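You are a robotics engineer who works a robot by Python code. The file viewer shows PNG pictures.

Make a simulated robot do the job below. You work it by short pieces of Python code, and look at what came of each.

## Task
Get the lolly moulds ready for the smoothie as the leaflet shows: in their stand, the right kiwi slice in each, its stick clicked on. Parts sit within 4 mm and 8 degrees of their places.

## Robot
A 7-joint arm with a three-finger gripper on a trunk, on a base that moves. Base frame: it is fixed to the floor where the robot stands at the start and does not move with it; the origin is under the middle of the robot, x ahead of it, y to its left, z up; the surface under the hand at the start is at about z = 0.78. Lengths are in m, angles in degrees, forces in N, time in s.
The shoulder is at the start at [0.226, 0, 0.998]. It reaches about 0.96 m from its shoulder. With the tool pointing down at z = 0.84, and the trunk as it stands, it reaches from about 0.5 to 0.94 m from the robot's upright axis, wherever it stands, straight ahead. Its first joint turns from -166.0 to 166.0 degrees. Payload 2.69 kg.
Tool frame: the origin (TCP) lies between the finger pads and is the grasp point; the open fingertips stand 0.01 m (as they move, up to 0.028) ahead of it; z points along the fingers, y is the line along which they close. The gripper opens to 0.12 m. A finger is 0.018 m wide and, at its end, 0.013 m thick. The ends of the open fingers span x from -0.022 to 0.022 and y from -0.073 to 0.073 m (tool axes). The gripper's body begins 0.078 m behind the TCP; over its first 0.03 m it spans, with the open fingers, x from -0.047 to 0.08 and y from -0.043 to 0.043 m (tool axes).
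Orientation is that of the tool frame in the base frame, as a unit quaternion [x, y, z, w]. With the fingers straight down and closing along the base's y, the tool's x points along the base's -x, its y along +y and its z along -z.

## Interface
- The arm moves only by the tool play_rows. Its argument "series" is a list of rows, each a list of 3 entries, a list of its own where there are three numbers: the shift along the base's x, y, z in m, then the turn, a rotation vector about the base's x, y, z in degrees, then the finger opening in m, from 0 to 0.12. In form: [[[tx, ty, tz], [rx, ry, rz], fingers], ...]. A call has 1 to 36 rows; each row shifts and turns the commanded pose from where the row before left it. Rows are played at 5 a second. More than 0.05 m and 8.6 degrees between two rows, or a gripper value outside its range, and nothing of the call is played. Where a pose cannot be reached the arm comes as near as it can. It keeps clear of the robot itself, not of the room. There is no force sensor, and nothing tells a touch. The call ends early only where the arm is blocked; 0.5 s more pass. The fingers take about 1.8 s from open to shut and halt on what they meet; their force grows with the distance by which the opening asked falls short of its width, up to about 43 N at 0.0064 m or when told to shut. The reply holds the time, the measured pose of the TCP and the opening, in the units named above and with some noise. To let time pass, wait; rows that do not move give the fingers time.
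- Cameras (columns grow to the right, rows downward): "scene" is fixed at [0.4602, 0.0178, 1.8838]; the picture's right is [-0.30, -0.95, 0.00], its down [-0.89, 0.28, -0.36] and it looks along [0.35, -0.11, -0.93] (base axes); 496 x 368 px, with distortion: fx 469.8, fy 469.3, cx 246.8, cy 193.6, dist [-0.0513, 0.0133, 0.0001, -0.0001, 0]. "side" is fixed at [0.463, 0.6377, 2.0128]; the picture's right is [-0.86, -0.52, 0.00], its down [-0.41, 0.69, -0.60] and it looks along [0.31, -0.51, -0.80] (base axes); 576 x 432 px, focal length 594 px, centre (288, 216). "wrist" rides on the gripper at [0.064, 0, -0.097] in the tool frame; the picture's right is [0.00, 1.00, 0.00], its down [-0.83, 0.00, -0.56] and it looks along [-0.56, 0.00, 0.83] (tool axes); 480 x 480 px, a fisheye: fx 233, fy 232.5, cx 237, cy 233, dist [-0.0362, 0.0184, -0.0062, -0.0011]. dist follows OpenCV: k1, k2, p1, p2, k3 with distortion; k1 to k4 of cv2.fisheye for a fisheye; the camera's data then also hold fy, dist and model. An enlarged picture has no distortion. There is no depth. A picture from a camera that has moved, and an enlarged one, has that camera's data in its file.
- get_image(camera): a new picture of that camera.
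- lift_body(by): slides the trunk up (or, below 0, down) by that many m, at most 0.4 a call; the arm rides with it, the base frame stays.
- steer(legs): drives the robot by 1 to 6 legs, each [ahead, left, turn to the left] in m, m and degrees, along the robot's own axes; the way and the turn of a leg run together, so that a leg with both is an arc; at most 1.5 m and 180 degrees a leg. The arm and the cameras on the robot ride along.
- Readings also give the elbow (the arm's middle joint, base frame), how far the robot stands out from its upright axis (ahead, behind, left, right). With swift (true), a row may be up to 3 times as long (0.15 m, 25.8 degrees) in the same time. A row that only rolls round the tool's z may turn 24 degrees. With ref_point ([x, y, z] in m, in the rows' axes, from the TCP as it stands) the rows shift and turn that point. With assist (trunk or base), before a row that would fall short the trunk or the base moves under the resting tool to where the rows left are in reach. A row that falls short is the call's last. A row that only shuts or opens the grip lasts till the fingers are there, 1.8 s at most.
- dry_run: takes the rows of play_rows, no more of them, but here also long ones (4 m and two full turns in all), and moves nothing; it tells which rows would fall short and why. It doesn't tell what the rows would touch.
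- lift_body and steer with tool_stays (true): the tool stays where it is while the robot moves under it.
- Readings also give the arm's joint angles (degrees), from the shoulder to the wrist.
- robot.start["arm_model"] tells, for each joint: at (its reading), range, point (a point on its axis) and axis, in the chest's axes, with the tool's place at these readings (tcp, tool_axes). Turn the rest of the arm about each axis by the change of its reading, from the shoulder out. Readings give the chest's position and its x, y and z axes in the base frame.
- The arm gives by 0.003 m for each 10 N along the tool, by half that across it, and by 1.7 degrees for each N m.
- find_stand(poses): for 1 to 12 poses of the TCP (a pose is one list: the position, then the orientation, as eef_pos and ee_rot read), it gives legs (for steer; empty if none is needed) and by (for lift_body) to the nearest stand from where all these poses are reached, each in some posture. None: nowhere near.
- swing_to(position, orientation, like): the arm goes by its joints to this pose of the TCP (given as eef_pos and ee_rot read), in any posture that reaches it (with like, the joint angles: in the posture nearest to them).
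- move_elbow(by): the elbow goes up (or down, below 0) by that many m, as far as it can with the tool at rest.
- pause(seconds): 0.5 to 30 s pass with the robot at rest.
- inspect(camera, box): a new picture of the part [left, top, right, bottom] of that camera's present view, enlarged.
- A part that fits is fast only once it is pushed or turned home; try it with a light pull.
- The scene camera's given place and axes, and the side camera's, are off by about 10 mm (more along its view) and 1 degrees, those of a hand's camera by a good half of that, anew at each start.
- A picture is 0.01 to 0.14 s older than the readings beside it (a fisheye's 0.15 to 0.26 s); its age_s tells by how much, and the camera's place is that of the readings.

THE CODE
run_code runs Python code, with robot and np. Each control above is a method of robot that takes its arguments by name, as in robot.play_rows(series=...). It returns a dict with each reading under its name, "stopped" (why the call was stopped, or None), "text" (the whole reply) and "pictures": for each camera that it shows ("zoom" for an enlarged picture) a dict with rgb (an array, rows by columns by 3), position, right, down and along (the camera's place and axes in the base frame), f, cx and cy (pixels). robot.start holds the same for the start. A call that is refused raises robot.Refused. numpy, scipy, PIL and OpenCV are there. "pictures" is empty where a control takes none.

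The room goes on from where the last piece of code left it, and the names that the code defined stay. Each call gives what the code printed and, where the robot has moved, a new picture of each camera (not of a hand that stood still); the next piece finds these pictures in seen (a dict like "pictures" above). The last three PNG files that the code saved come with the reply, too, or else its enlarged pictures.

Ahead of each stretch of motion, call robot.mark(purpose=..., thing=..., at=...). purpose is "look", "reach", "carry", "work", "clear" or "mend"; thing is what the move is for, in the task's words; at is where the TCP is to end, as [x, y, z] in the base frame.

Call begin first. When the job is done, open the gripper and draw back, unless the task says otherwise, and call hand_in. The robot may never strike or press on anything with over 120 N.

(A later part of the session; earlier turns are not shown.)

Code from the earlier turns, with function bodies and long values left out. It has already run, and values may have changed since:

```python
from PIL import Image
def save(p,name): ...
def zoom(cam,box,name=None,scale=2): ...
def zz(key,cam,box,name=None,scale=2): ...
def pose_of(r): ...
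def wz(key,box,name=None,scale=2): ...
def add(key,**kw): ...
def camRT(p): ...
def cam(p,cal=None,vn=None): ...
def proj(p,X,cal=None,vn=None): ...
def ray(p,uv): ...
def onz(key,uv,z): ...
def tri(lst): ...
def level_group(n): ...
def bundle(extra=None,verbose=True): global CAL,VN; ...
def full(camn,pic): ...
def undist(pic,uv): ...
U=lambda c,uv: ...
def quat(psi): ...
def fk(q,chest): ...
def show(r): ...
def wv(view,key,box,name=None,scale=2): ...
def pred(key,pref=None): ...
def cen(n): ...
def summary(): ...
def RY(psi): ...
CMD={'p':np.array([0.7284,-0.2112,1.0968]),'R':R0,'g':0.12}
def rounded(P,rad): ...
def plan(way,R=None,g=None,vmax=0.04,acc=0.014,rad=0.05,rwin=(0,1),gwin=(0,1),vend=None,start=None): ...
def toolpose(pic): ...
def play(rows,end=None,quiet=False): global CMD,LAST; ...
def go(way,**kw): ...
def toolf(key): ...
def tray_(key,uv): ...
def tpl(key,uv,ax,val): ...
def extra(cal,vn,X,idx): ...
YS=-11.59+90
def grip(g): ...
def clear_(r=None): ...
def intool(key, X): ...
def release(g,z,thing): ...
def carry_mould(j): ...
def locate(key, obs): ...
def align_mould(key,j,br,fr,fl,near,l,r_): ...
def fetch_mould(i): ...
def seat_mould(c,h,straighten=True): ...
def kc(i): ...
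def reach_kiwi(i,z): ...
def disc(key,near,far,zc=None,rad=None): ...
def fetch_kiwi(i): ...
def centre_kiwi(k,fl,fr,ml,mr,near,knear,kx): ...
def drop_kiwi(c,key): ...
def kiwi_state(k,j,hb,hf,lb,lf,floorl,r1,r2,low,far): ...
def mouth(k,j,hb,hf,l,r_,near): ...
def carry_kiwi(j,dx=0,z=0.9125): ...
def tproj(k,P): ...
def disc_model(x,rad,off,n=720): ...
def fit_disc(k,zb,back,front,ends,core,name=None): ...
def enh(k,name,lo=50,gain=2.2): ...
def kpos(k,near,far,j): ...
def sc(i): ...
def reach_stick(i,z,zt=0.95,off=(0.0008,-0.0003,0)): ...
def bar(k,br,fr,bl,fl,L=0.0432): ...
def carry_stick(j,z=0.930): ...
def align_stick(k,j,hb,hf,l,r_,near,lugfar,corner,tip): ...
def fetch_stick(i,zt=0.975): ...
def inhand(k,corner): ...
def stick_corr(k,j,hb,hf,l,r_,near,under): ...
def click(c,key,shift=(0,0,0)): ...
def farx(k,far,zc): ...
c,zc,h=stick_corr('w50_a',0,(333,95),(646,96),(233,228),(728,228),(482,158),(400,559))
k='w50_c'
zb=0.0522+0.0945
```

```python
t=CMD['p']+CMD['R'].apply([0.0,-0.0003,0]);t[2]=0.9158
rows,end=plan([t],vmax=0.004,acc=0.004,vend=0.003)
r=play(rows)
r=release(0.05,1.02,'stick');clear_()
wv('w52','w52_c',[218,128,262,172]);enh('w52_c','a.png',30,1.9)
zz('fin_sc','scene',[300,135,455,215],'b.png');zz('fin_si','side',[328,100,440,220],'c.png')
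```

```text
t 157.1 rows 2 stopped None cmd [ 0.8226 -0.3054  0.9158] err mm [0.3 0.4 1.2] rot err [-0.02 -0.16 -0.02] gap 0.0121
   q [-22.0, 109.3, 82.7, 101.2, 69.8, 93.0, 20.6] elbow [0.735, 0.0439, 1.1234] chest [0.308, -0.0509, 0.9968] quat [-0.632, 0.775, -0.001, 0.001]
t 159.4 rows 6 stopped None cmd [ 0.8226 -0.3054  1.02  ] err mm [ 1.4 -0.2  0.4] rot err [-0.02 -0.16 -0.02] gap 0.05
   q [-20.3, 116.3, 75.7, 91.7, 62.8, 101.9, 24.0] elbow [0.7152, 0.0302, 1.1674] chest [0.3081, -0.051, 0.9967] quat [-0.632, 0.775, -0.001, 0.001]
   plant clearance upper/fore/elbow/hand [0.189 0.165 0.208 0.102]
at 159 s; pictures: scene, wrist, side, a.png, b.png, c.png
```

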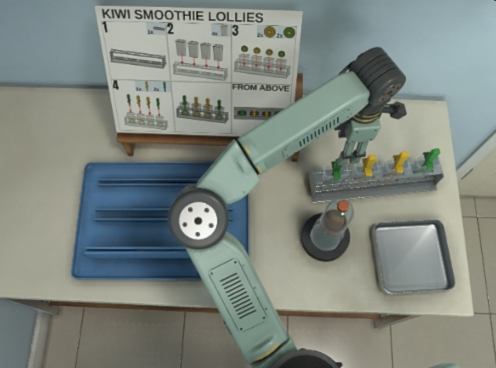

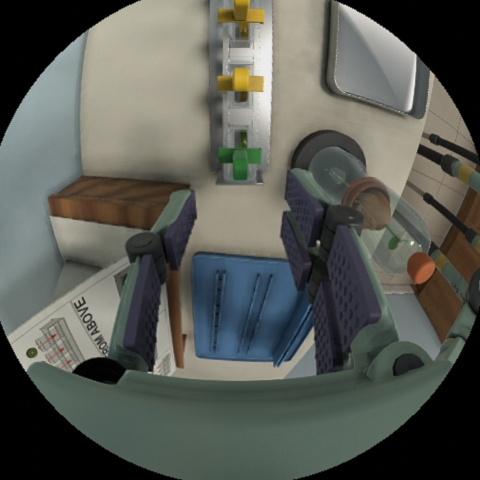

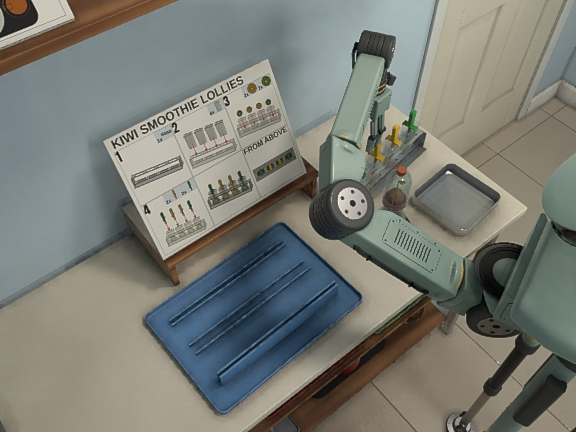

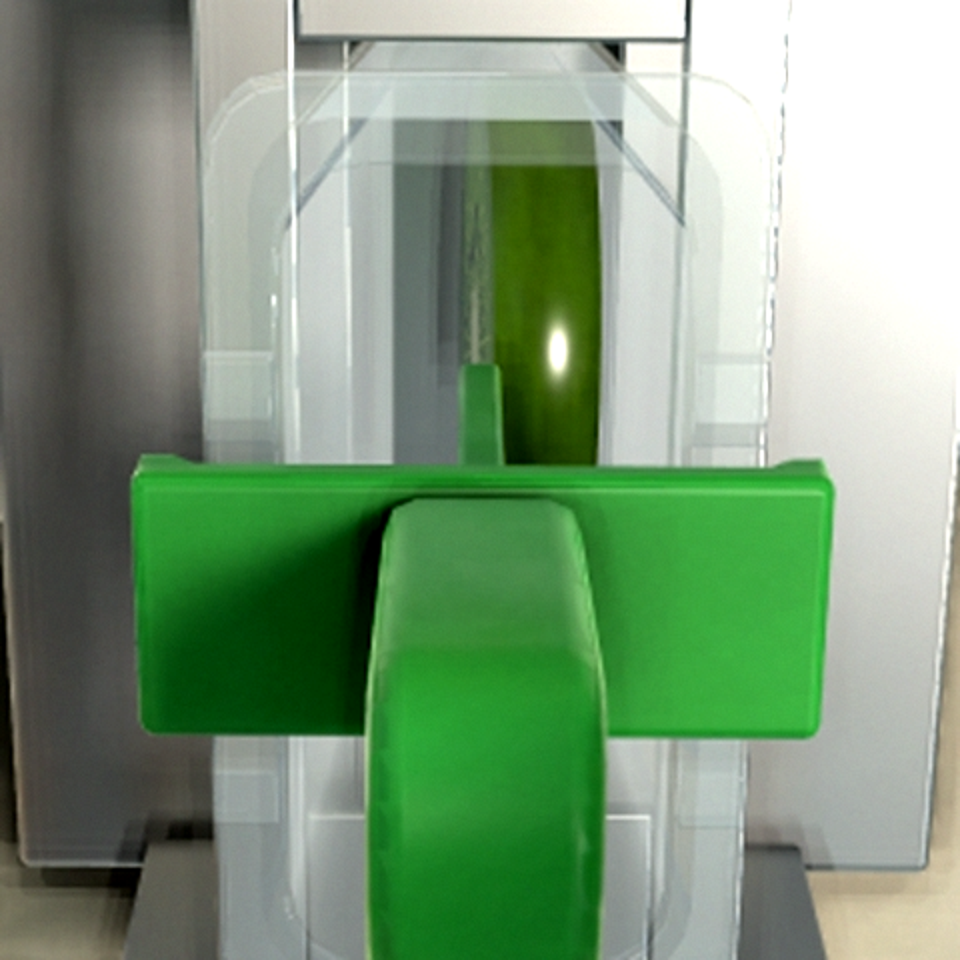

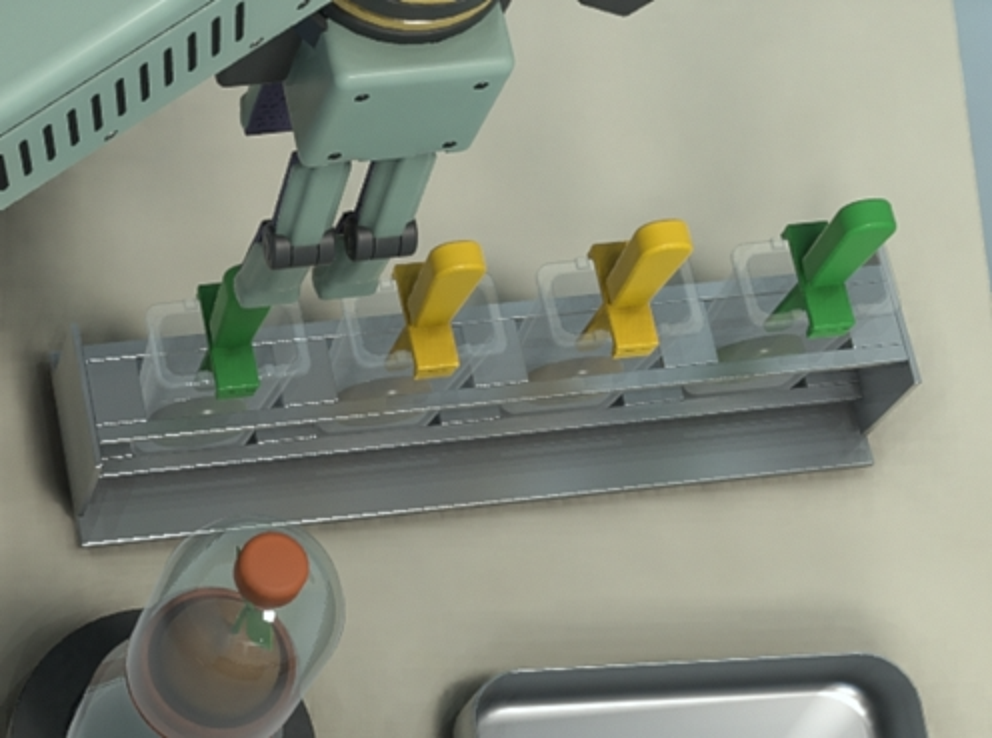

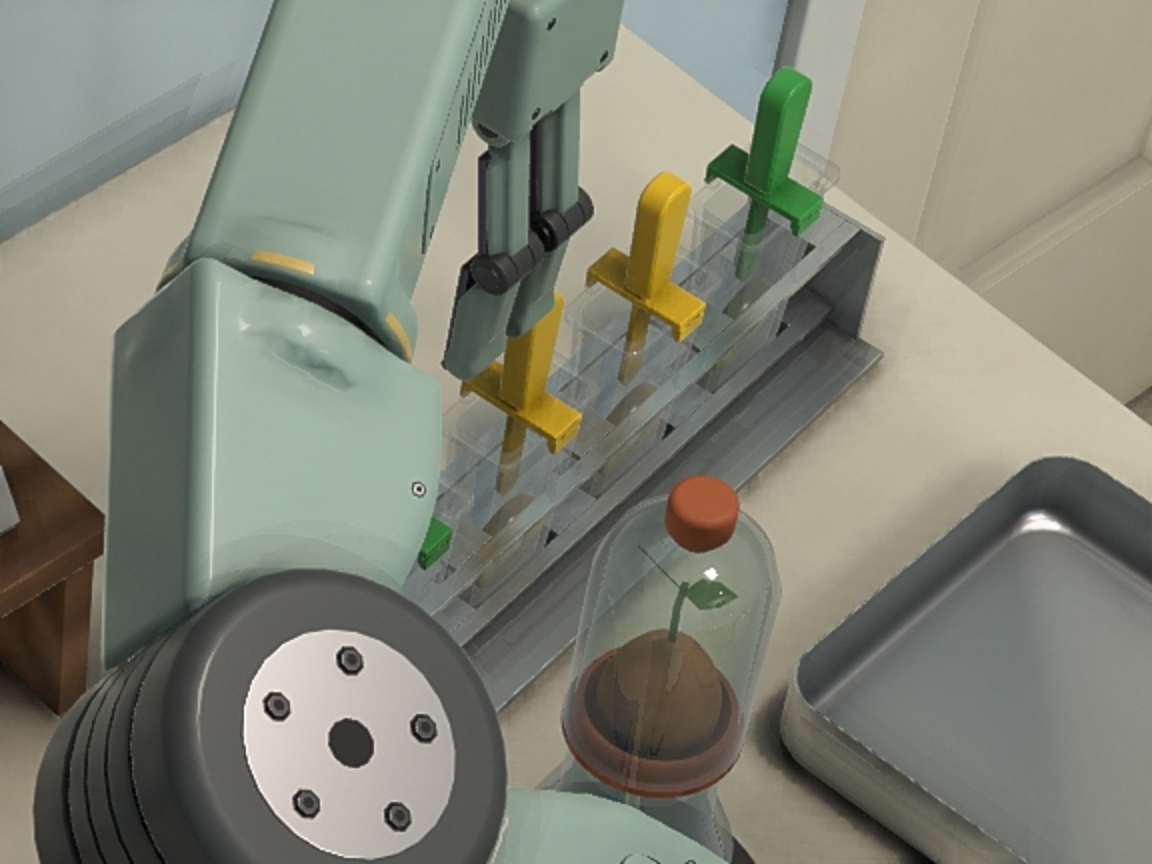

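```python
def prof(k,n=4):
    P=[]
    for i in range(n):
        p=robot.inspect(camera='wrist',box=[218,128,262,172])['pictures']['zoom'];P.append(np.asarray(p['rgb']).astype(float))
    return np.mean(P,0)
def edges(im):
    a=im[110:170].mean(0);lum=a.mean(1);gb=a[:,1]-a[:,2]
    def e(sig,x0,w=3):
        d=np.abs(np.diff(sig))[x0-w:x0+w+1];xs=np.arange(x0-w,x0+w+1)+0.5;d=np.maximum(d-0.25*d.max(),0);return (d*xs).sum()/d.sum()
    return np.array([e(lum,195),e(gb,232),e(a[:,2],246),e(lum,300)])*2
I0=prof('a');e0=edges(I0);print('floor edge, low back edge, top back edge, top front edge',e0)
r=robot.pause(seconds=30);LAST=r
I1=prof('b');e1=edges(I1);print(e1,e1-e0)
k='w52_c';m_,h=mouth(k,0,(299,39),(686,42),(198,165),(774,165),(486,78))
zb=h[2]+0.054
for e in(e0,e1):
    fl=tpl(k,(e[0],280),2,zb)[1];lo=tpl(k,(e[1],280),2,zb-0.001)[1];tb=tpl(k,(e[2],280),2,zb-0.038)[1];tf=tpl(k,(e[3],280),2,zb-0.038)[1]
    th=tf-tb;yc=((lo+th/2)+(tb+tf)/2)/2
    print('floor centre %.2f kiwi %.2f thick %.2f lean %.1f hole %.2f'%((fl+0.007)*1e3,yc*1e3,th*1e3,np.degrees((tb-lo)/0.037),h[1]*1e3))
```

```text
floor edge, low back edge, top back edge, top front edge [391.9147 462.3034 492.569  600.1985]
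[394.4623 462.1853 494.3065 601.097 ] [ 2.5476 -0.1181  1.7376  0.8985]
hole [  1.3282   2.124  179.6883] rim z 140.5 x 1.09 y 1.30
floor centre 1.77 kiwi 5.68 thick 8.02 lean 3.0 hole 2.12
floor centre 1.98 kiwi 5.71 thick 7.95 lean 3.2 hole 2.12
at 189 s; pictures: scene, wrist, side, 260_zoom.png, 261_zoom.png, 262_zoom.png
```

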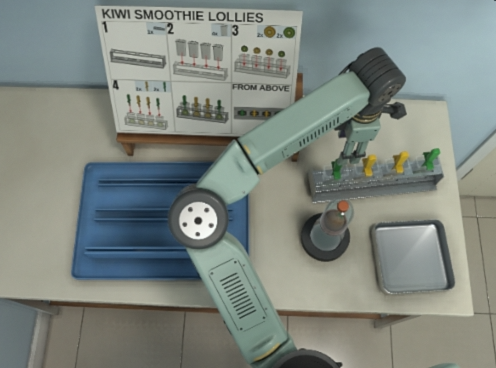

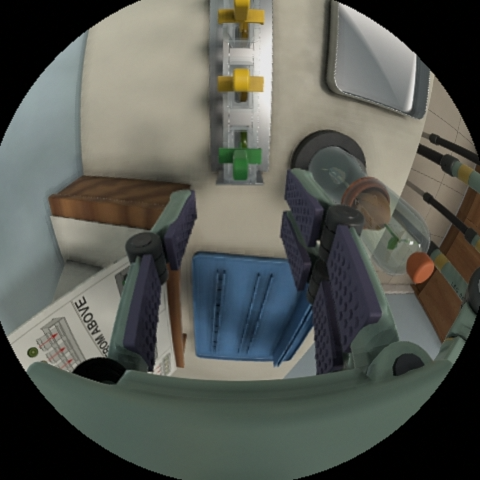

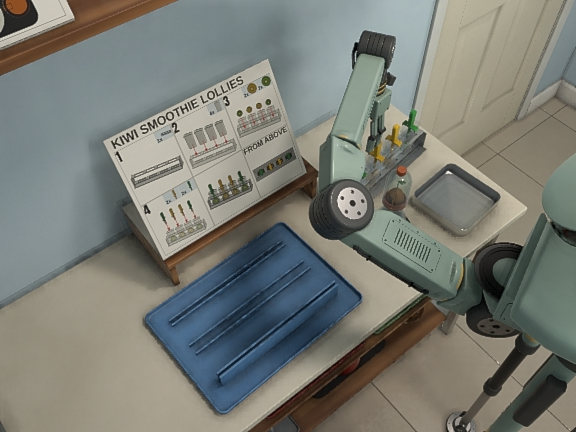

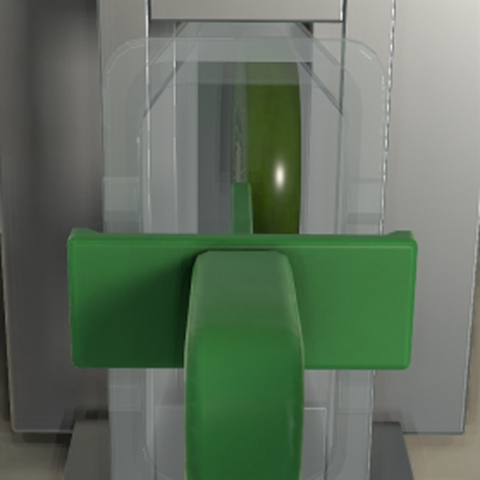

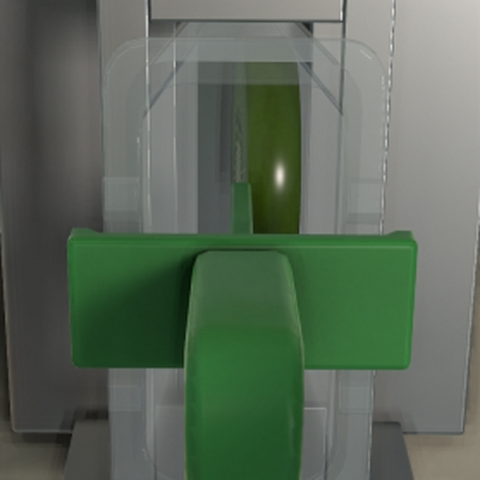

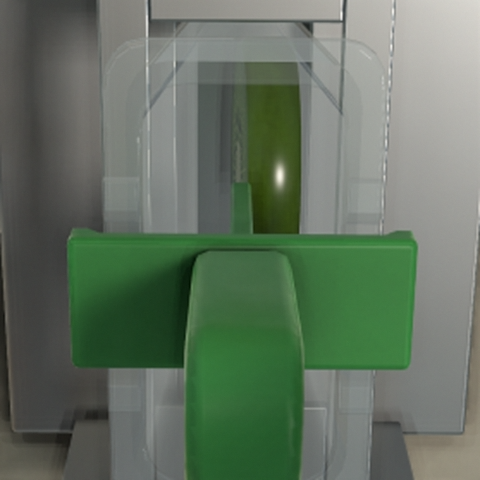

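```python
def snap():
    o={}
    o['w']=prof('x',3)
    for n,(c_,b) in {'k1':('wrist',[222,82,262,116]),'k2':('wrist',[222,14,262,54]),'s':('scene',[375,160,440,195])}.items():
        o[n]=np.mean([np.asarray(robot.inspect(camera=c_,box=b)['pictures']['zoom']['rgb']).astype(float) for i in range(2)],0)
    return o
def rep(e):
    fl=tpl(k,(e[0],280),2,zb)[1];lo=tpl(k,(e[1],280),2,zb-0.001)[1];tb=tpl(k,(e[2],280),2,zb-0.038)[1];tf=tpl(k,(e[3],280),2,zb-0.038)[1]
    th=tf-tb;yc=((lo+th/2)+(tb+tf)/2)/2
    print(e,'floor centre %.2f kiwi %.2f diff %.2f lean %.1f'%((fl+0.007)*1e3,yc*1e3,(yc-fl-0.007)*1e3,np.degrees((tb-lo)/0.037)))
SN=[snap()];rep(edges(SN[-1]['w']))
for i in range(2):
    LAST=robot.pause(seconds=30);SN.append(snap());rep(edges(SN[-1]['w']))
def pair(n,name,lo=30,g=1.8):
    im=np.concatenate([SN[0][n],SN[-1][n]],1);Image.fromarray(np.clip((im-lo)*g,0,255).astype(np.uint8)).resize((int(im.shape[1]*1.5),int(im.shape[0]*1.5)),Image.BICUBIC).save(name)
pair('k1','a.png');pair('k2','b.png');pair('s','c.png',30,1.4)
```

```text
[394.4807 462.1445 494.3008 601.0885] floor centre 1.98 kiwi 5.71 diff 3.73 lean 3.2
[394.5947 462.2405 494.3602 601.1578] floor centre 1.99 kiwi 5.72 diff 3.72 lean 3.2
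[394.6006 462.1639 494.3633 601.1391] floor centre 1.99 kiwi 5.71 diff 3.72 lean 3.3
at 249 s; pictures: scene, wrist, side, a.png, b.png, c.png
```

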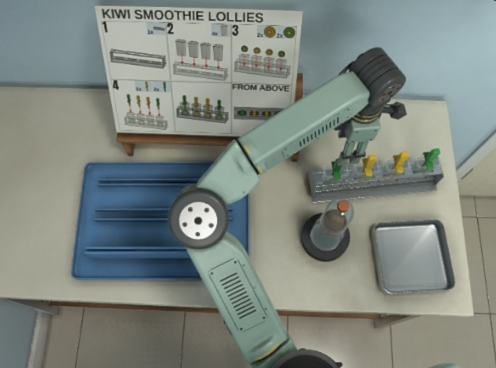

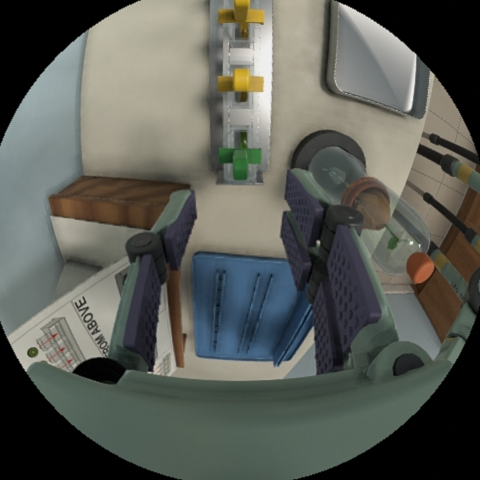

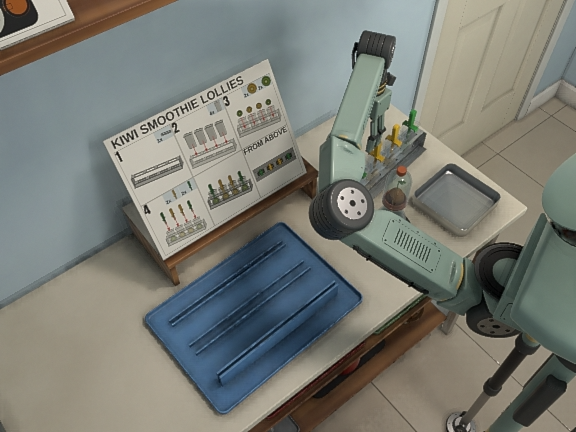

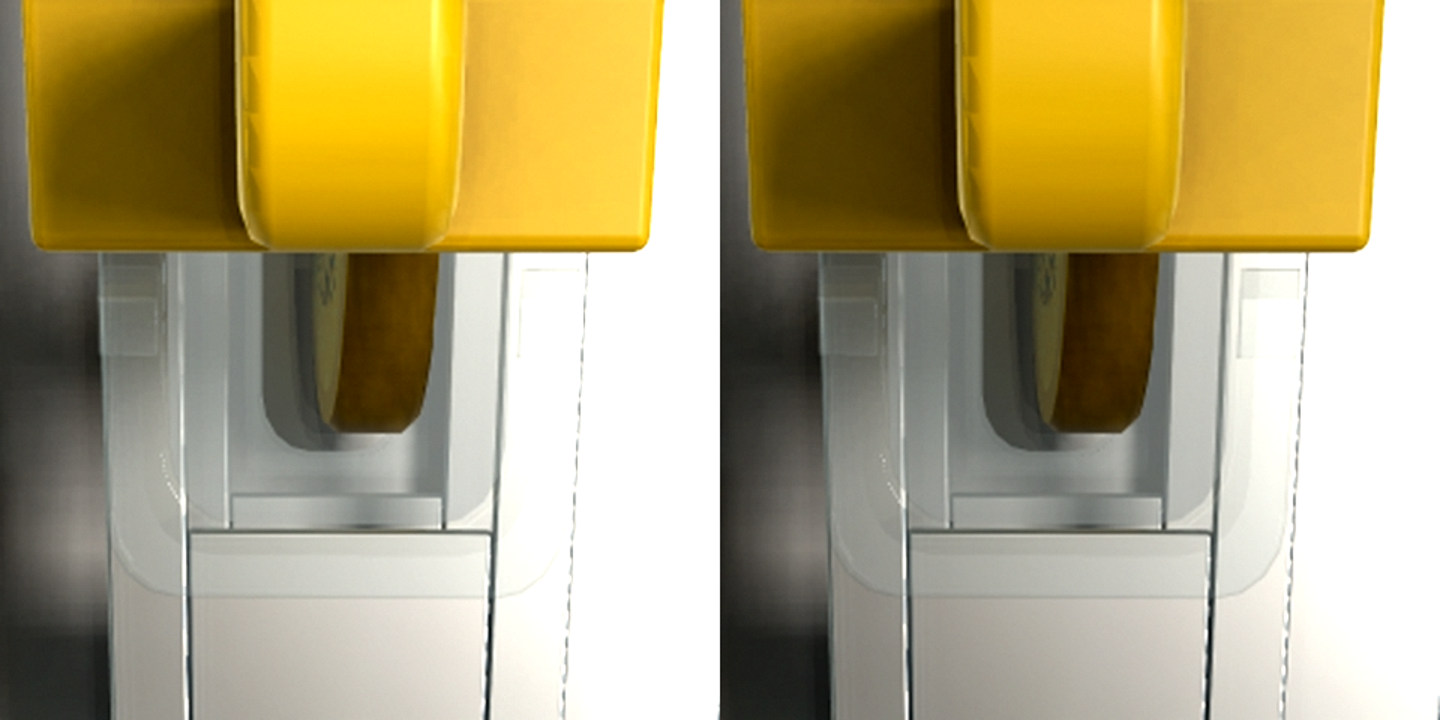

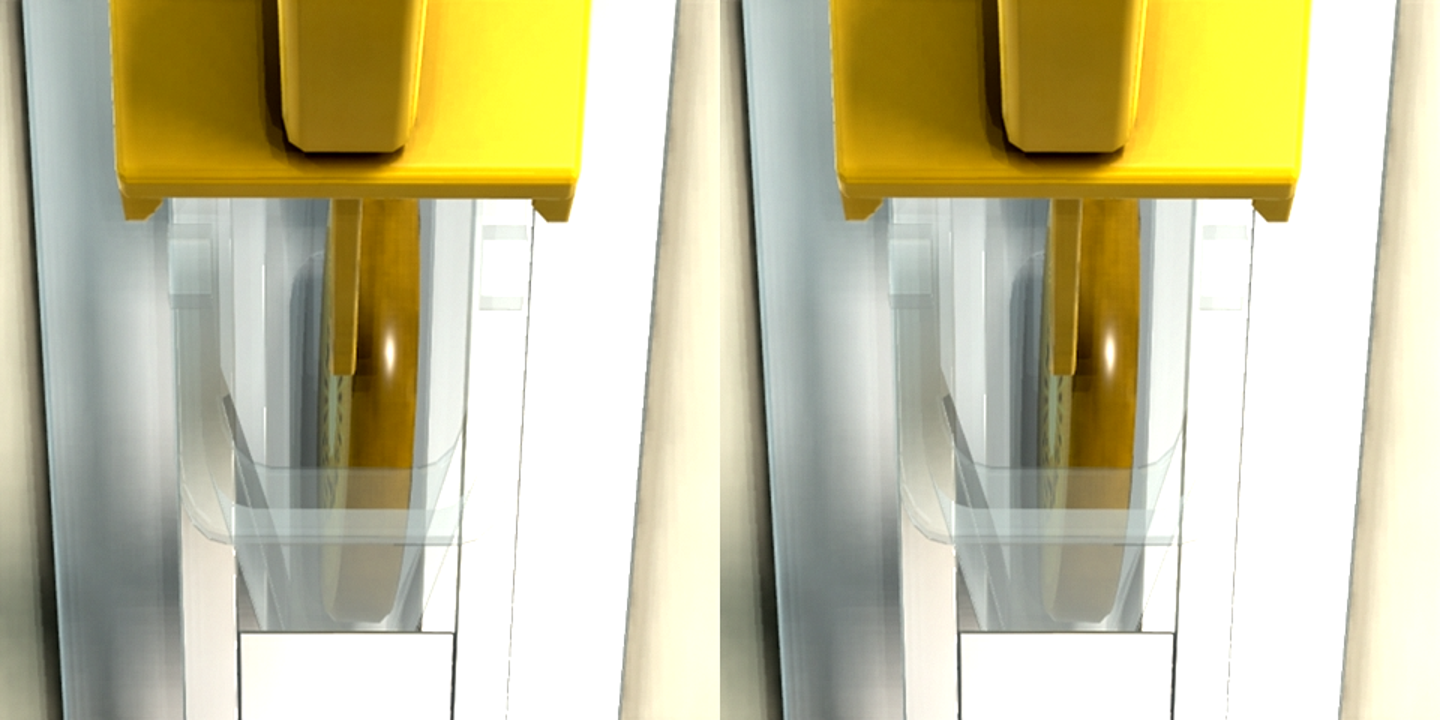

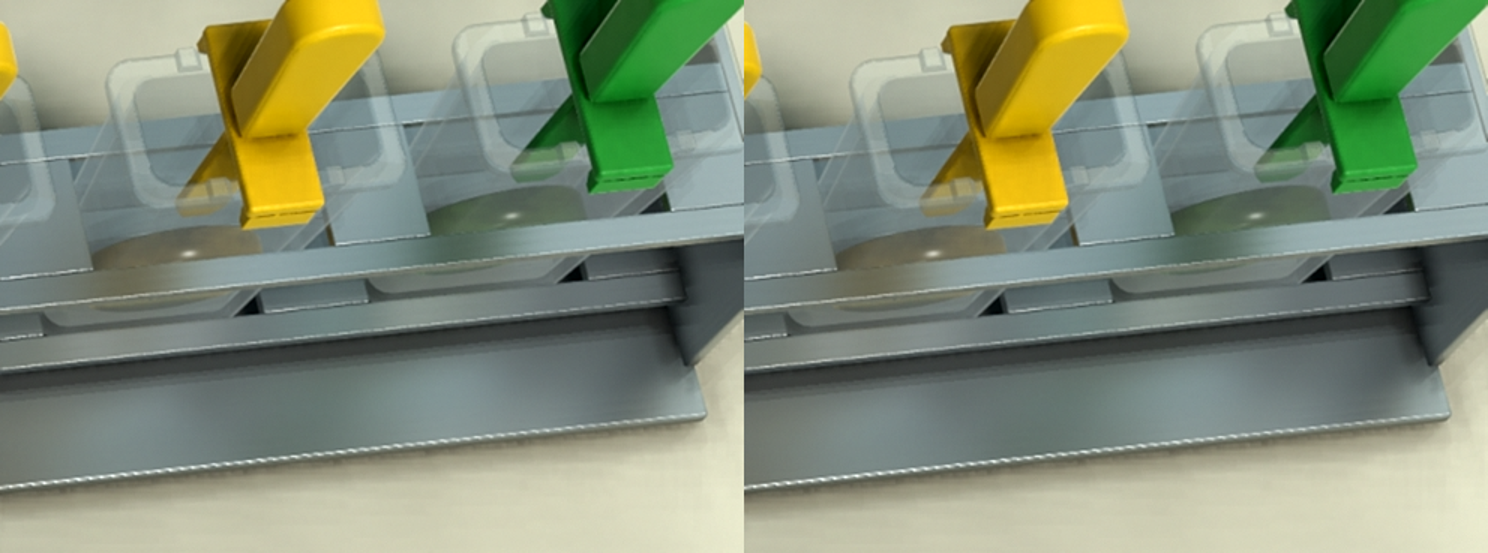

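Request:
hand_in()

```text
Handed in.
```

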